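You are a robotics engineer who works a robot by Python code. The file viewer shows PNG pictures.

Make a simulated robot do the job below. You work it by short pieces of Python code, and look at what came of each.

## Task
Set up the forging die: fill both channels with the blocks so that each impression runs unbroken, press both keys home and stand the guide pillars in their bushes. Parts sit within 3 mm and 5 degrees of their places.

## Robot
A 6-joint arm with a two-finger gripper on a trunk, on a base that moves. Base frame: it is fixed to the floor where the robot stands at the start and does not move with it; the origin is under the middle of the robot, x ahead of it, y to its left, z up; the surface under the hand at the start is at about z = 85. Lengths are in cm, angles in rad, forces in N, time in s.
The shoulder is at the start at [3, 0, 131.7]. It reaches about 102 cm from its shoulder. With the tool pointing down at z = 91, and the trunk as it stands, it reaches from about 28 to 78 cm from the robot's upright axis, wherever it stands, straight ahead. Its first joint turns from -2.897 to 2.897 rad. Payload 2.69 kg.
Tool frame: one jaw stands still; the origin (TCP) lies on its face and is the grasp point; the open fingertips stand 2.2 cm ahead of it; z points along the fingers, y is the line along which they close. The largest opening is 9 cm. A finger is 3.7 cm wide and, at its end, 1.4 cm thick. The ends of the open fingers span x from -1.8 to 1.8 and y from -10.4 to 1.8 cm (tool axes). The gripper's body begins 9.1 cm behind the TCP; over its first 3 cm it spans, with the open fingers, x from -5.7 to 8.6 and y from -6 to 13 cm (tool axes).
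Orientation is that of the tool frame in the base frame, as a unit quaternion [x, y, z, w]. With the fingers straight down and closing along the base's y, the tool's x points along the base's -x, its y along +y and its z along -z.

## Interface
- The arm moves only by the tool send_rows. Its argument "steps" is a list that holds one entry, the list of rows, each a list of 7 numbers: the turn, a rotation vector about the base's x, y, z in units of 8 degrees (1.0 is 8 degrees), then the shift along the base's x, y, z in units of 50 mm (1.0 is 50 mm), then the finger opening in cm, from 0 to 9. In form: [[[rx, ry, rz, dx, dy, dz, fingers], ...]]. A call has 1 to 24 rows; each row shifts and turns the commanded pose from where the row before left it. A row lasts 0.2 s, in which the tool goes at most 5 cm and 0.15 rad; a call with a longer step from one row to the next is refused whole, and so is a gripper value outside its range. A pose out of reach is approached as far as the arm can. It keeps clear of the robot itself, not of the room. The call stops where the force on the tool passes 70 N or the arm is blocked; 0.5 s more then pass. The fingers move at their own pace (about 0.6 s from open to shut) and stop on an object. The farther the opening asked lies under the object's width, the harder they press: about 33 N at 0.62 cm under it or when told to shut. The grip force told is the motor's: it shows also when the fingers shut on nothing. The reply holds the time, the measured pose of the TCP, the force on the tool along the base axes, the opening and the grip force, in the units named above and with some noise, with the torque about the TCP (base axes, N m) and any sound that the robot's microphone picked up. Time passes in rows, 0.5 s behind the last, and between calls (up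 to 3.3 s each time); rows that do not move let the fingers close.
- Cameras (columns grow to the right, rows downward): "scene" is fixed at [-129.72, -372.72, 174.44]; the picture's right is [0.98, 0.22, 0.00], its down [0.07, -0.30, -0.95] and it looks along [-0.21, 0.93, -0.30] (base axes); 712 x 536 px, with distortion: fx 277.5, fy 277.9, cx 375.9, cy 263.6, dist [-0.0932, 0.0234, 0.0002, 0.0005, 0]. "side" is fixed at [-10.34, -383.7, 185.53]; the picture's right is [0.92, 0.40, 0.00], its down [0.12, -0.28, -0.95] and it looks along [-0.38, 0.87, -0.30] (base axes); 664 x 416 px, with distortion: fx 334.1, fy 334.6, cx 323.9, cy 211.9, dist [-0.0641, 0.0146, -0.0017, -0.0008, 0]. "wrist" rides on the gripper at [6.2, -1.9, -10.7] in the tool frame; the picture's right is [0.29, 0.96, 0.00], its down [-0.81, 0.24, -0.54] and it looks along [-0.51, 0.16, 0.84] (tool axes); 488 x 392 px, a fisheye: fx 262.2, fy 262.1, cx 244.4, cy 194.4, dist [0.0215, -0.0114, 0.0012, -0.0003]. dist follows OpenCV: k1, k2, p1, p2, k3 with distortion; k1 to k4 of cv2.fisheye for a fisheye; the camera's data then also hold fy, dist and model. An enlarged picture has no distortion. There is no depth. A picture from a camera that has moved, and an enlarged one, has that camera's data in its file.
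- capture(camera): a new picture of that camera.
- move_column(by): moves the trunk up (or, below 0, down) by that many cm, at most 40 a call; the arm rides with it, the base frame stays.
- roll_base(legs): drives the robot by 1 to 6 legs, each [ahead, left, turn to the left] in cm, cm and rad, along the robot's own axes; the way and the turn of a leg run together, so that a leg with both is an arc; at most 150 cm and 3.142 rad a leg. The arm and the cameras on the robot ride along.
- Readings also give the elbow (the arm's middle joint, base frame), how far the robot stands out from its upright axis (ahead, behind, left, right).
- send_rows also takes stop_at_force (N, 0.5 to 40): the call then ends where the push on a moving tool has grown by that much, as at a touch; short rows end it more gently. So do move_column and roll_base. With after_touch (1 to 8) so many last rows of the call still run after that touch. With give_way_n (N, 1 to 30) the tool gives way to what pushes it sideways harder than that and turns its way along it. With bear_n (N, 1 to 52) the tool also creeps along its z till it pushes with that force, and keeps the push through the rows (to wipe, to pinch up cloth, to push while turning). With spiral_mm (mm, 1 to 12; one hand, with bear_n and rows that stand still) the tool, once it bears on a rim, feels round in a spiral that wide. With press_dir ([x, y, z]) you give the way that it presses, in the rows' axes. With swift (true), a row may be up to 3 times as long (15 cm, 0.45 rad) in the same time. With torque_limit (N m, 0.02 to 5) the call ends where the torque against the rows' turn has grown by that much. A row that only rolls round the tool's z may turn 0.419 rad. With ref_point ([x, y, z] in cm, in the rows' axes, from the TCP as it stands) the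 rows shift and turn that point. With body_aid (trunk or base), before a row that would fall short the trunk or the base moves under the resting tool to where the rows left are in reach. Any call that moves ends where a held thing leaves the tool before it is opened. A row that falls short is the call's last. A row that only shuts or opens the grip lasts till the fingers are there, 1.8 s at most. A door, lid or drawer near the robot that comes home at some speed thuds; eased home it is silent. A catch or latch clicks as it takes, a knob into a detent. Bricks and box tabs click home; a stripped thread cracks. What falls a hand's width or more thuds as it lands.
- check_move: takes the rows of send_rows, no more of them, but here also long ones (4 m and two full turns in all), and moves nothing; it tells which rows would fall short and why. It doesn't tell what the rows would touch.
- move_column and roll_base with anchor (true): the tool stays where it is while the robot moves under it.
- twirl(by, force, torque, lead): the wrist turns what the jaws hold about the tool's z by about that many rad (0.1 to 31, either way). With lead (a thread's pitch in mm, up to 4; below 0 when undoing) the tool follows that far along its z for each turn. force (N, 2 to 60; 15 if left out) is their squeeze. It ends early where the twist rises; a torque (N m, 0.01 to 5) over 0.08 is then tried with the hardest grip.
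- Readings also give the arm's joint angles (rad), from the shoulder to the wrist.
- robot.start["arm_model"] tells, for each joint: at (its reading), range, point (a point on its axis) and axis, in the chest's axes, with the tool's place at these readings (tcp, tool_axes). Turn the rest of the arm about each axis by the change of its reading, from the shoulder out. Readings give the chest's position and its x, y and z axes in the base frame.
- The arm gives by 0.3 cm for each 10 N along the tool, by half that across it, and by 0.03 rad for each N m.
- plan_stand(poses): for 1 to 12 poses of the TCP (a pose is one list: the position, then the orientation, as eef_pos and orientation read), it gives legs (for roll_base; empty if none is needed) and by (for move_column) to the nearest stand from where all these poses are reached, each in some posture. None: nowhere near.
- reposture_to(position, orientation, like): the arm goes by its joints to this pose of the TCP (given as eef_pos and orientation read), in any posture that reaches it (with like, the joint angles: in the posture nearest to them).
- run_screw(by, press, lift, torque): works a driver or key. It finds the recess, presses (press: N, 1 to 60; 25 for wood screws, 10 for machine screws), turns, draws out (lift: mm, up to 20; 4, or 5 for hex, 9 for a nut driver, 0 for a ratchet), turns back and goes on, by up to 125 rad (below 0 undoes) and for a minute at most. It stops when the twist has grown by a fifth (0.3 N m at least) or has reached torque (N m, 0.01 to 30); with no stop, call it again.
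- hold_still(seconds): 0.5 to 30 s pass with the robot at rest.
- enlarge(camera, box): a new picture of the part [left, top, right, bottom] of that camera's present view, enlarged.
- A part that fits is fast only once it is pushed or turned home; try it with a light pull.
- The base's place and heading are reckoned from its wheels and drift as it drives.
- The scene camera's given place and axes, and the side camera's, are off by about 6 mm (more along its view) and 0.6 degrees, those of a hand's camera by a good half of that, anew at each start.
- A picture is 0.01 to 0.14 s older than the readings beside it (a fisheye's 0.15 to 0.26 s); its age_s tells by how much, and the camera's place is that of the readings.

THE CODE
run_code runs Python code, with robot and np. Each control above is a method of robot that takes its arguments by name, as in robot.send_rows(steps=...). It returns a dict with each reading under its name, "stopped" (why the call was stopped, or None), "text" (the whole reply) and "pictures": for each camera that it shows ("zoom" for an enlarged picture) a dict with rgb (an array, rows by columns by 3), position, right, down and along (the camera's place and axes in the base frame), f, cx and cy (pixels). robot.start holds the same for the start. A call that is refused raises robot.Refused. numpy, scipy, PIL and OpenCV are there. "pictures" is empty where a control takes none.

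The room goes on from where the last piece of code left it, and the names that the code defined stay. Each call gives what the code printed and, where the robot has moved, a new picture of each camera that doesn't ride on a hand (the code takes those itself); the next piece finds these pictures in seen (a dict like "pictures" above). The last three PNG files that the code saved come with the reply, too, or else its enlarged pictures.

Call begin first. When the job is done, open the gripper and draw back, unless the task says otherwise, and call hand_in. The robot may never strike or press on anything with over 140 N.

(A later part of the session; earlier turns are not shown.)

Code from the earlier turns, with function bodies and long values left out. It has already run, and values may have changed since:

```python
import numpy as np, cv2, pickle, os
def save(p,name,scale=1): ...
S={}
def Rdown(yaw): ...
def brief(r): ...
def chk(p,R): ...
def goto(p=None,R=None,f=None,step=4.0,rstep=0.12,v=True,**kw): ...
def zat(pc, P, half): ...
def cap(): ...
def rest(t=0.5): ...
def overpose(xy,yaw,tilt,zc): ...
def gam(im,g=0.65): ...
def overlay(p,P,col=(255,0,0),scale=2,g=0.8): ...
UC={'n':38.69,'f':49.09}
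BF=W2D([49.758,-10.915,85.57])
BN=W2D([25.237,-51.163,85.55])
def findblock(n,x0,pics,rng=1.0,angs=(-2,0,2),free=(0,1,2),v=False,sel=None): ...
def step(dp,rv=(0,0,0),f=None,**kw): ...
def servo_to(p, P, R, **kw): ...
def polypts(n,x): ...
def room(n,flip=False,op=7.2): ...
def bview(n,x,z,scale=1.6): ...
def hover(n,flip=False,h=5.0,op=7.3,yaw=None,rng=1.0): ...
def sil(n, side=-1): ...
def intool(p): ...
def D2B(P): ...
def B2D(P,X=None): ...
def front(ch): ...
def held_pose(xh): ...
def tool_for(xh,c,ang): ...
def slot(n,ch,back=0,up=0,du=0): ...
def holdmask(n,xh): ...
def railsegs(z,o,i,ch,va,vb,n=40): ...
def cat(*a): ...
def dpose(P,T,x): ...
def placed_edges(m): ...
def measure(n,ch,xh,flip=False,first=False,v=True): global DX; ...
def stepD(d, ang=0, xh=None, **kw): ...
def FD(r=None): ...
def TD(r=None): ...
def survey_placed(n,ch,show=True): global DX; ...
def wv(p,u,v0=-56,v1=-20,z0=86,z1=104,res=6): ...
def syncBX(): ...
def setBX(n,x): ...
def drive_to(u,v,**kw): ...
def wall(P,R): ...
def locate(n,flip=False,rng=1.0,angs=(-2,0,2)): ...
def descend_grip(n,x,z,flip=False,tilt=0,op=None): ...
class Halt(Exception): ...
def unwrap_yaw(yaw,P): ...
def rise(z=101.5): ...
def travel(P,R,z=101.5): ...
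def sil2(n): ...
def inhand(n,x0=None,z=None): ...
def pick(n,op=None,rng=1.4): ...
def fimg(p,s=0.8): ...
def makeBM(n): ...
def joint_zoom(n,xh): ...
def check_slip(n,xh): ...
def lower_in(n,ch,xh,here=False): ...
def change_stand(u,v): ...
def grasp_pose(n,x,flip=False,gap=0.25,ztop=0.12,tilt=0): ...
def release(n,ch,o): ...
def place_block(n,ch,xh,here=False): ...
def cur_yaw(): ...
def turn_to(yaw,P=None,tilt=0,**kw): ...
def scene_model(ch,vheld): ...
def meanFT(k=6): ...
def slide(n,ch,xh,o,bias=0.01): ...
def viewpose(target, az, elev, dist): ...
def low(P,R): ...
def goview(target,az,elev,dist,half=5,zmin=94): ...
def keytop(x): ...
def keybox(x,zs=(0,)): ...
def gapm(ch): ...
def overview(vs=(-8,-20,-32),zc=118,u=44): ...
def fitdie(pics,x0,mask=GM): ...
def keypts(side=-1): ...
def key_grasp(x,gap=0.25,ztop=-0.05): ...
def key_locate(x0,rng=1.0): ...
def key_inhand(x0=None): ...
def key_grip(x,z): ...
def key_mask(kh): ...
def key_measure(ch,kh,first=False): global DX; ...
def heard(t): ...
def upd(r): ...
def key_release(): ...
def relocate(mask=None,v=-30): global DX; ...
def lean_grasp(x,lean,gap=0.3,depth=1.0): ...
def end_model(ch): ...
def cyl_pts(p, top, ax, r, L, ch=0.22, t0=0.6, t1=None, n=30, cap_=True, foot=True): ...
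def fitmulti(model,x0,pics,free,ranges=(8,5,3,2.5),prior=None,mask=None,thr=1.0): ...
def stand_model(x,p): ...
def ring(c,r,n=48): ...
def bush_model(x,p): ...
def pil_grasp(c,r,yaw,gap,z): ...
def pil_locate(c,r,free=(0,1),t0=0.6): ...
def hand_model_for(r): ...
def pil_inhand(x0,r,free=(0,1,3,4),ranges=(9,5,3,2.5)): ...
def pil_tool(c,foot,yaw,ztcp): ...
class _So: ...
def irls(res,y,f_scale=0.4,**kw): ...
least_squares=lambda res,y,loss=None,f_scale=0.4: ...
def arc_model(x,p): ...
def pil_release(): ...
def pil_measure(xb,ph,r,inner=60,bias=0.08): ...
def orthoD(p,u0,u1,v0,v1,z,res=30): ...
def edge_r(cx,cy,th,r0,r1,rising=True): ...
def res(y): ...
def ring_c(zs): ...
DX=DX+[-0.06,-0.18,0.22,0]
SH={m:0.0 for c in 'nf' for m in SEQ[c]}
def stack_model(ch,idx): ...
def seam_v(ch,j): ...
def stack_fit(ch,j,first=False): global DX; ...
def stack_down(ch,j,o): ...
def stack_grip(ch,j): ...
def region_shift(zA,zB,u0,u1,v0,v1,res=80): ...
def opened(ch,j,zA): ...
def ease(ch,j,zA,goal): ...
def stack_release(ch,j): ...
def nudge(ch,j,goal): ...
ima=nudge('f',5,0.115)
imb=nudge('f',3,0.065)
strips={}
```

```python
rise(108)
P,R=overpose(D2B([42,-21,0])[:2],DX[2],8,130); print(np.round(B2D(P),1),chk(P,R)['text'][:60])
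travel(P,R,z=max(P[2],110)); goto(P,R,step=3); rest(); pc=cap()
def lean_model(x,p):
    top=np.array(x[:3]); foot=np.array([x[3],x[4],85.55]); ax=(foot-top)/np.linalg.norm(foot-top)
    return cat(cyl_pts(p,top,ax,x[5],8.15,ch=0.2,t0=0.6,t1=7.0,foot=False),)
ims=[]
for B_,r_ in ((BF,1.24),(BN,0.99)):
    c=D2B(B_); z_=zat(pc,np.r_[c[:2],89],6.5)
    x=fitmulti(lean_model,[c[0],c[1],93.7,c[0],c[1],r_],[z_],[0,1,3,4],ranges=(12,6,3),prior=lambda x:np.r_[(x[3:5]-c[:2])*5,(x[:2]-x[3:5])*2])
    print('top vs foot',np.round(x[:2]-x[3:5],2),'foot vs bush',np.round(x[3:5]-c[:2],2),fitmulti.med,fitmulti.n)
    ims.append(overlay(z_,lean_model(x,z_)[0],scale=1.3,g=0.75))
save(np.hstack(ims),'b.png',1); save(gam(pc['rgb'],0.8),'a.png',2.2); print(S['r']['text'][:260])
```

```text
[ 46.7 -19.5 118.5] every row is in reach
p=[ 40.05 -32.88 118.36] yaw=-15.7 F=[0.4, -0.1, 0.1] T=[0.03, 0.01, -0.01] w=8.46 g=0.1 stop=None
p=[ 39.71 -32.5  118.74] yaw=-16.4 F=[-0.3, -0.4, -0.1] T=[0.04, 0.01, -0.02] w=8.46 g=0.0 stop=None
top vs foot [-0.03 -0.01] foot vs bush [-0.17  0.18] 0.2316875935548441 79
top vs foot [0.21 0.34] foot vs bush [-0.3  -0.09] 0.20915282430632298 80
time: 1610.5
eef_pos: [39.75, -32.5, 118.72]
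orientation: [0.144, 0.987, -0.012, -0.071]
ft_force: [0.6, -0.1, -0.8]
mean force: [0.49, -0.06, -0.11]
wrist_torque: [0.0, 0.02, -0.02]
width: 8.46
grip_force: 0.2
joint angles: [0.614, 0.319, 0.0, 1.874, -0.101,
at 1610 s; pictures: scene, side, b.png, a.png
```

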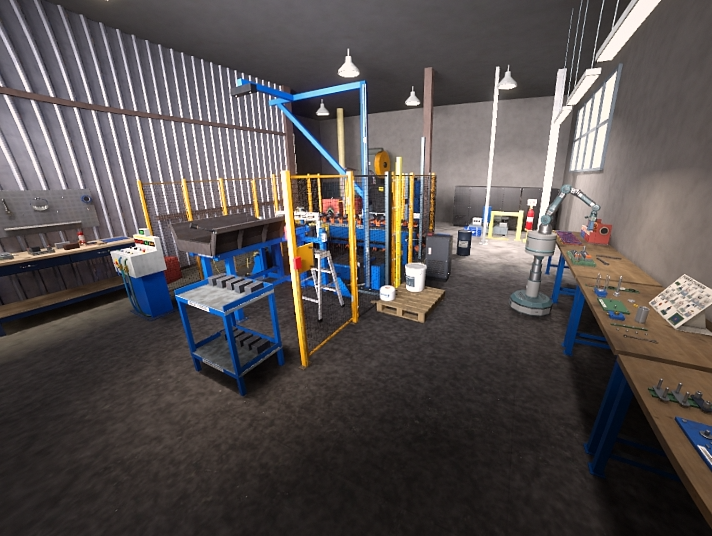

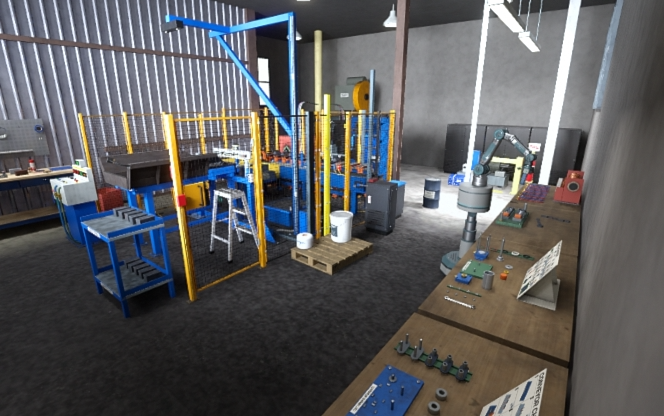

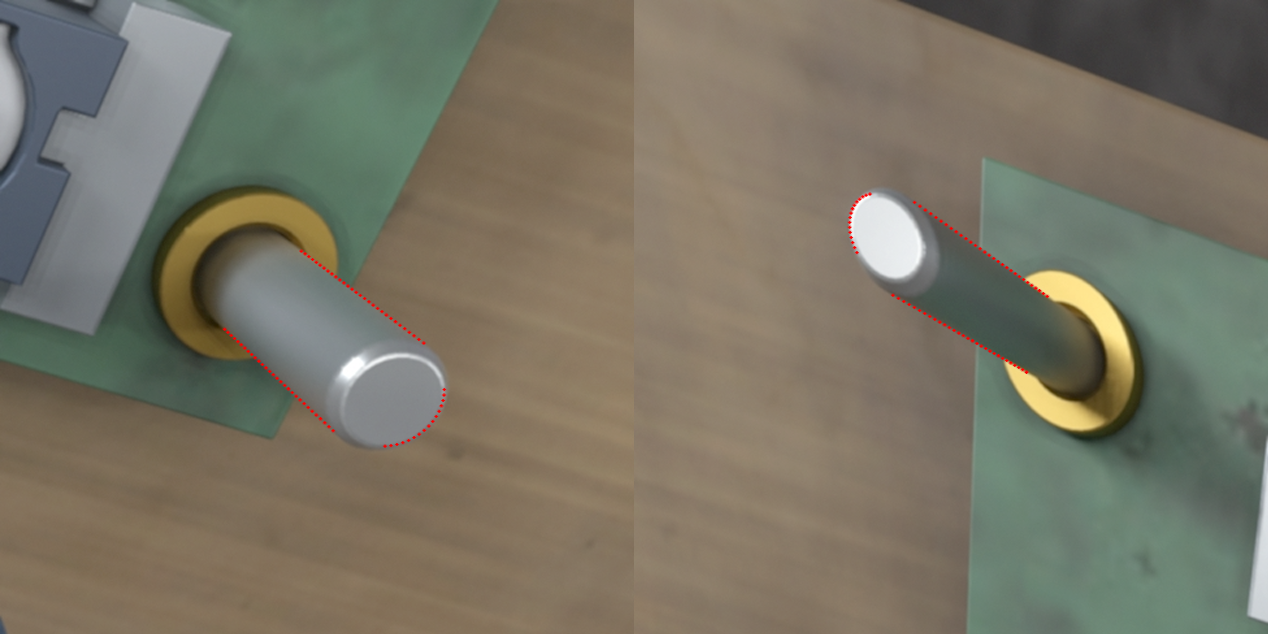

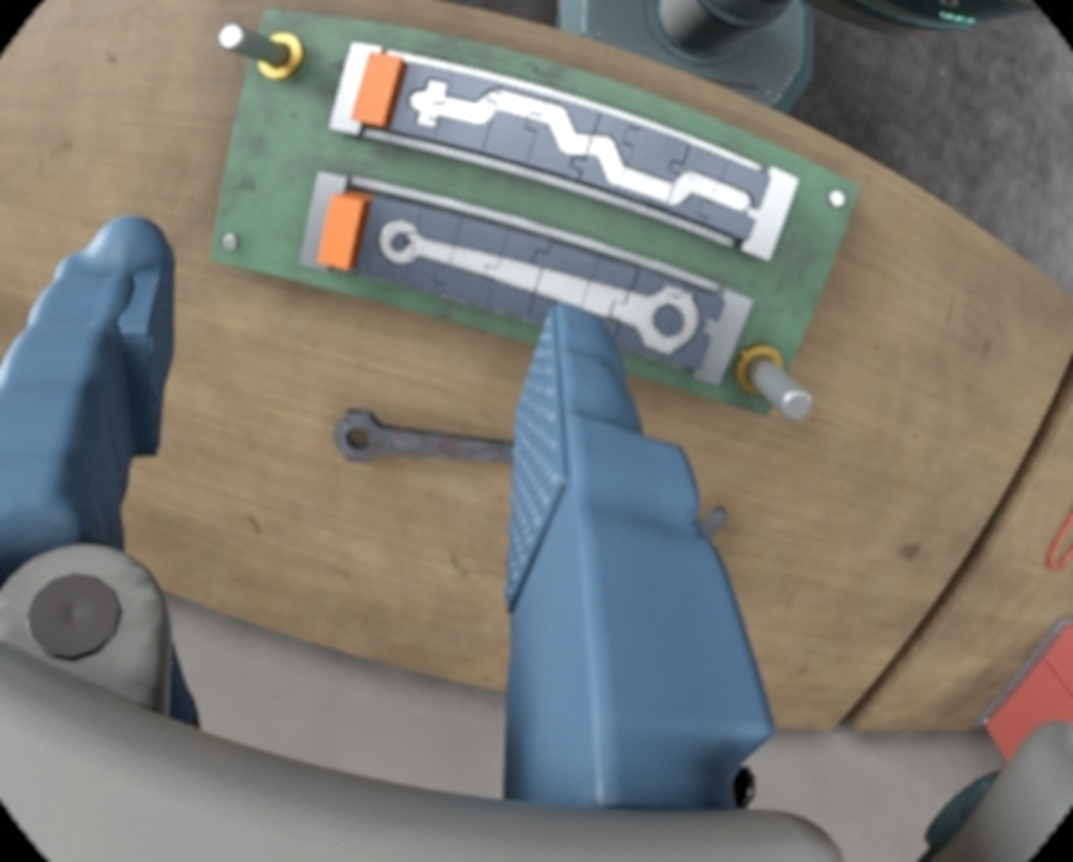

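```python
ims=[]
for B_,r_,ro,yw_ in ((BN,0.99,1.9,DX[2]-45),(BF,1.24,2.13,DX[2])):
    c=D2B(B_); P,R=overpose(c[:2],yw_,10,117); travel(P,R,z=108); goto(P,R,step=2,v=False); rest(); pc=cap(); z_=zat(pc,np.r_[c[:2],89],3.2)
    m=lambda x,p: ring(x[:3],x[3])
    xo=fitmulti(m,[c[0],c[1],85.55,ro],[z_],[0,1],ranges=(30,16,8,4)); a=fitmulti.med
    xt=fitmulti(m,[xo[0],xo[1],93.7,r_-0.21],[z_],[0,1],ranges=(12,7,4,3))
    print('top vs bush',np.round(xt[:2]-xo[:2],2),'lean deg %.1f'%np.degrees(np.linalg.norm(xt[:2]-xo[:2])/8.15),round(a,2),round(fitmulti.med,2))
    ims.append(overlay(z_,np.r_[m(xo,0)[0],m(xt,0)[0]],scale=1.3,g=0.75))
save(np.hstack(ims),'b.png',1)
rise(116); r=goto(D2B([43,-14,120]),Rdown(DX[2]),f=9.0,step=3); rest(); print(brief(S['r']))
```

```text
p=[ 26.79 -55.95 107.78] yaw=-61.4 F=[-0.5, 0.1, 0.2] T=[0.03, 0.01, -0.01] w=8.46 g=0.0 stop=None
top vs bush [-0.05 -0.04] lean deg 0.4 1.19 0.36
p=[ 54.37 -13.61 108.09] yaw=-16.2 F=[0.4, 0.7, 0.3] T=[-0.03, 0.02, 0.01] w=8.46 g=0.1 stop=None
top vs bush [-0.05  0.  ] lean deg 0.4 1.25 1.31
p=[ 37.81 -26.17 119.84] yaw=-16.4 F=[-1.5, 0.5, -0.2] T=[-0.01, -0.03, 0.01] w=8.98 g=0.0 stop=None
p=[ 37.8  -26.17 119.84] yaw=-16.4 F=[0.5, 0.1, 0.4] T=[0.03, -0.03, -0.02] w=8.98 g=0.0 stop=None
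at 1624 s; pictures: scene, side, b.png
```

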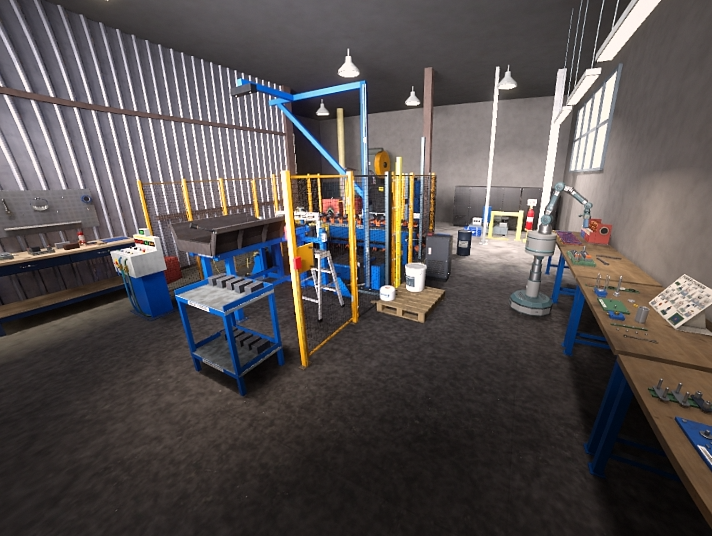

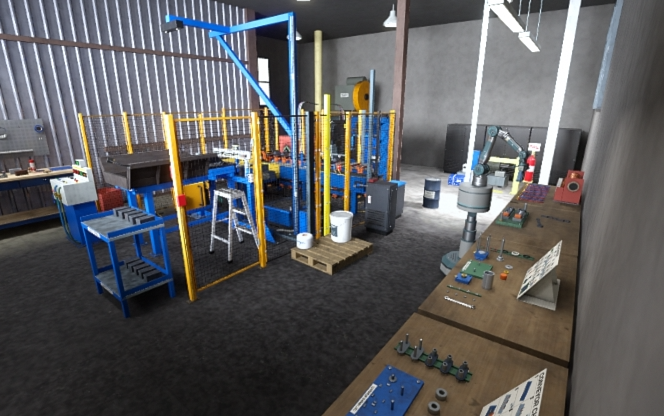

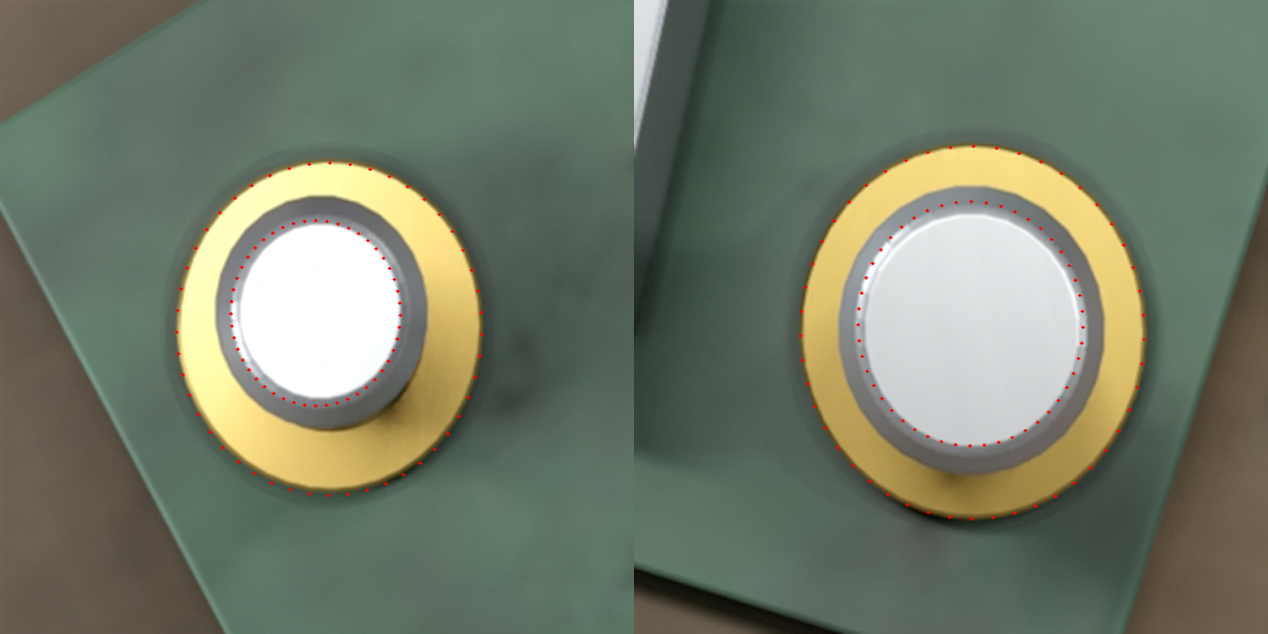

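Request:
hand_in()

```text
Handed in.
```

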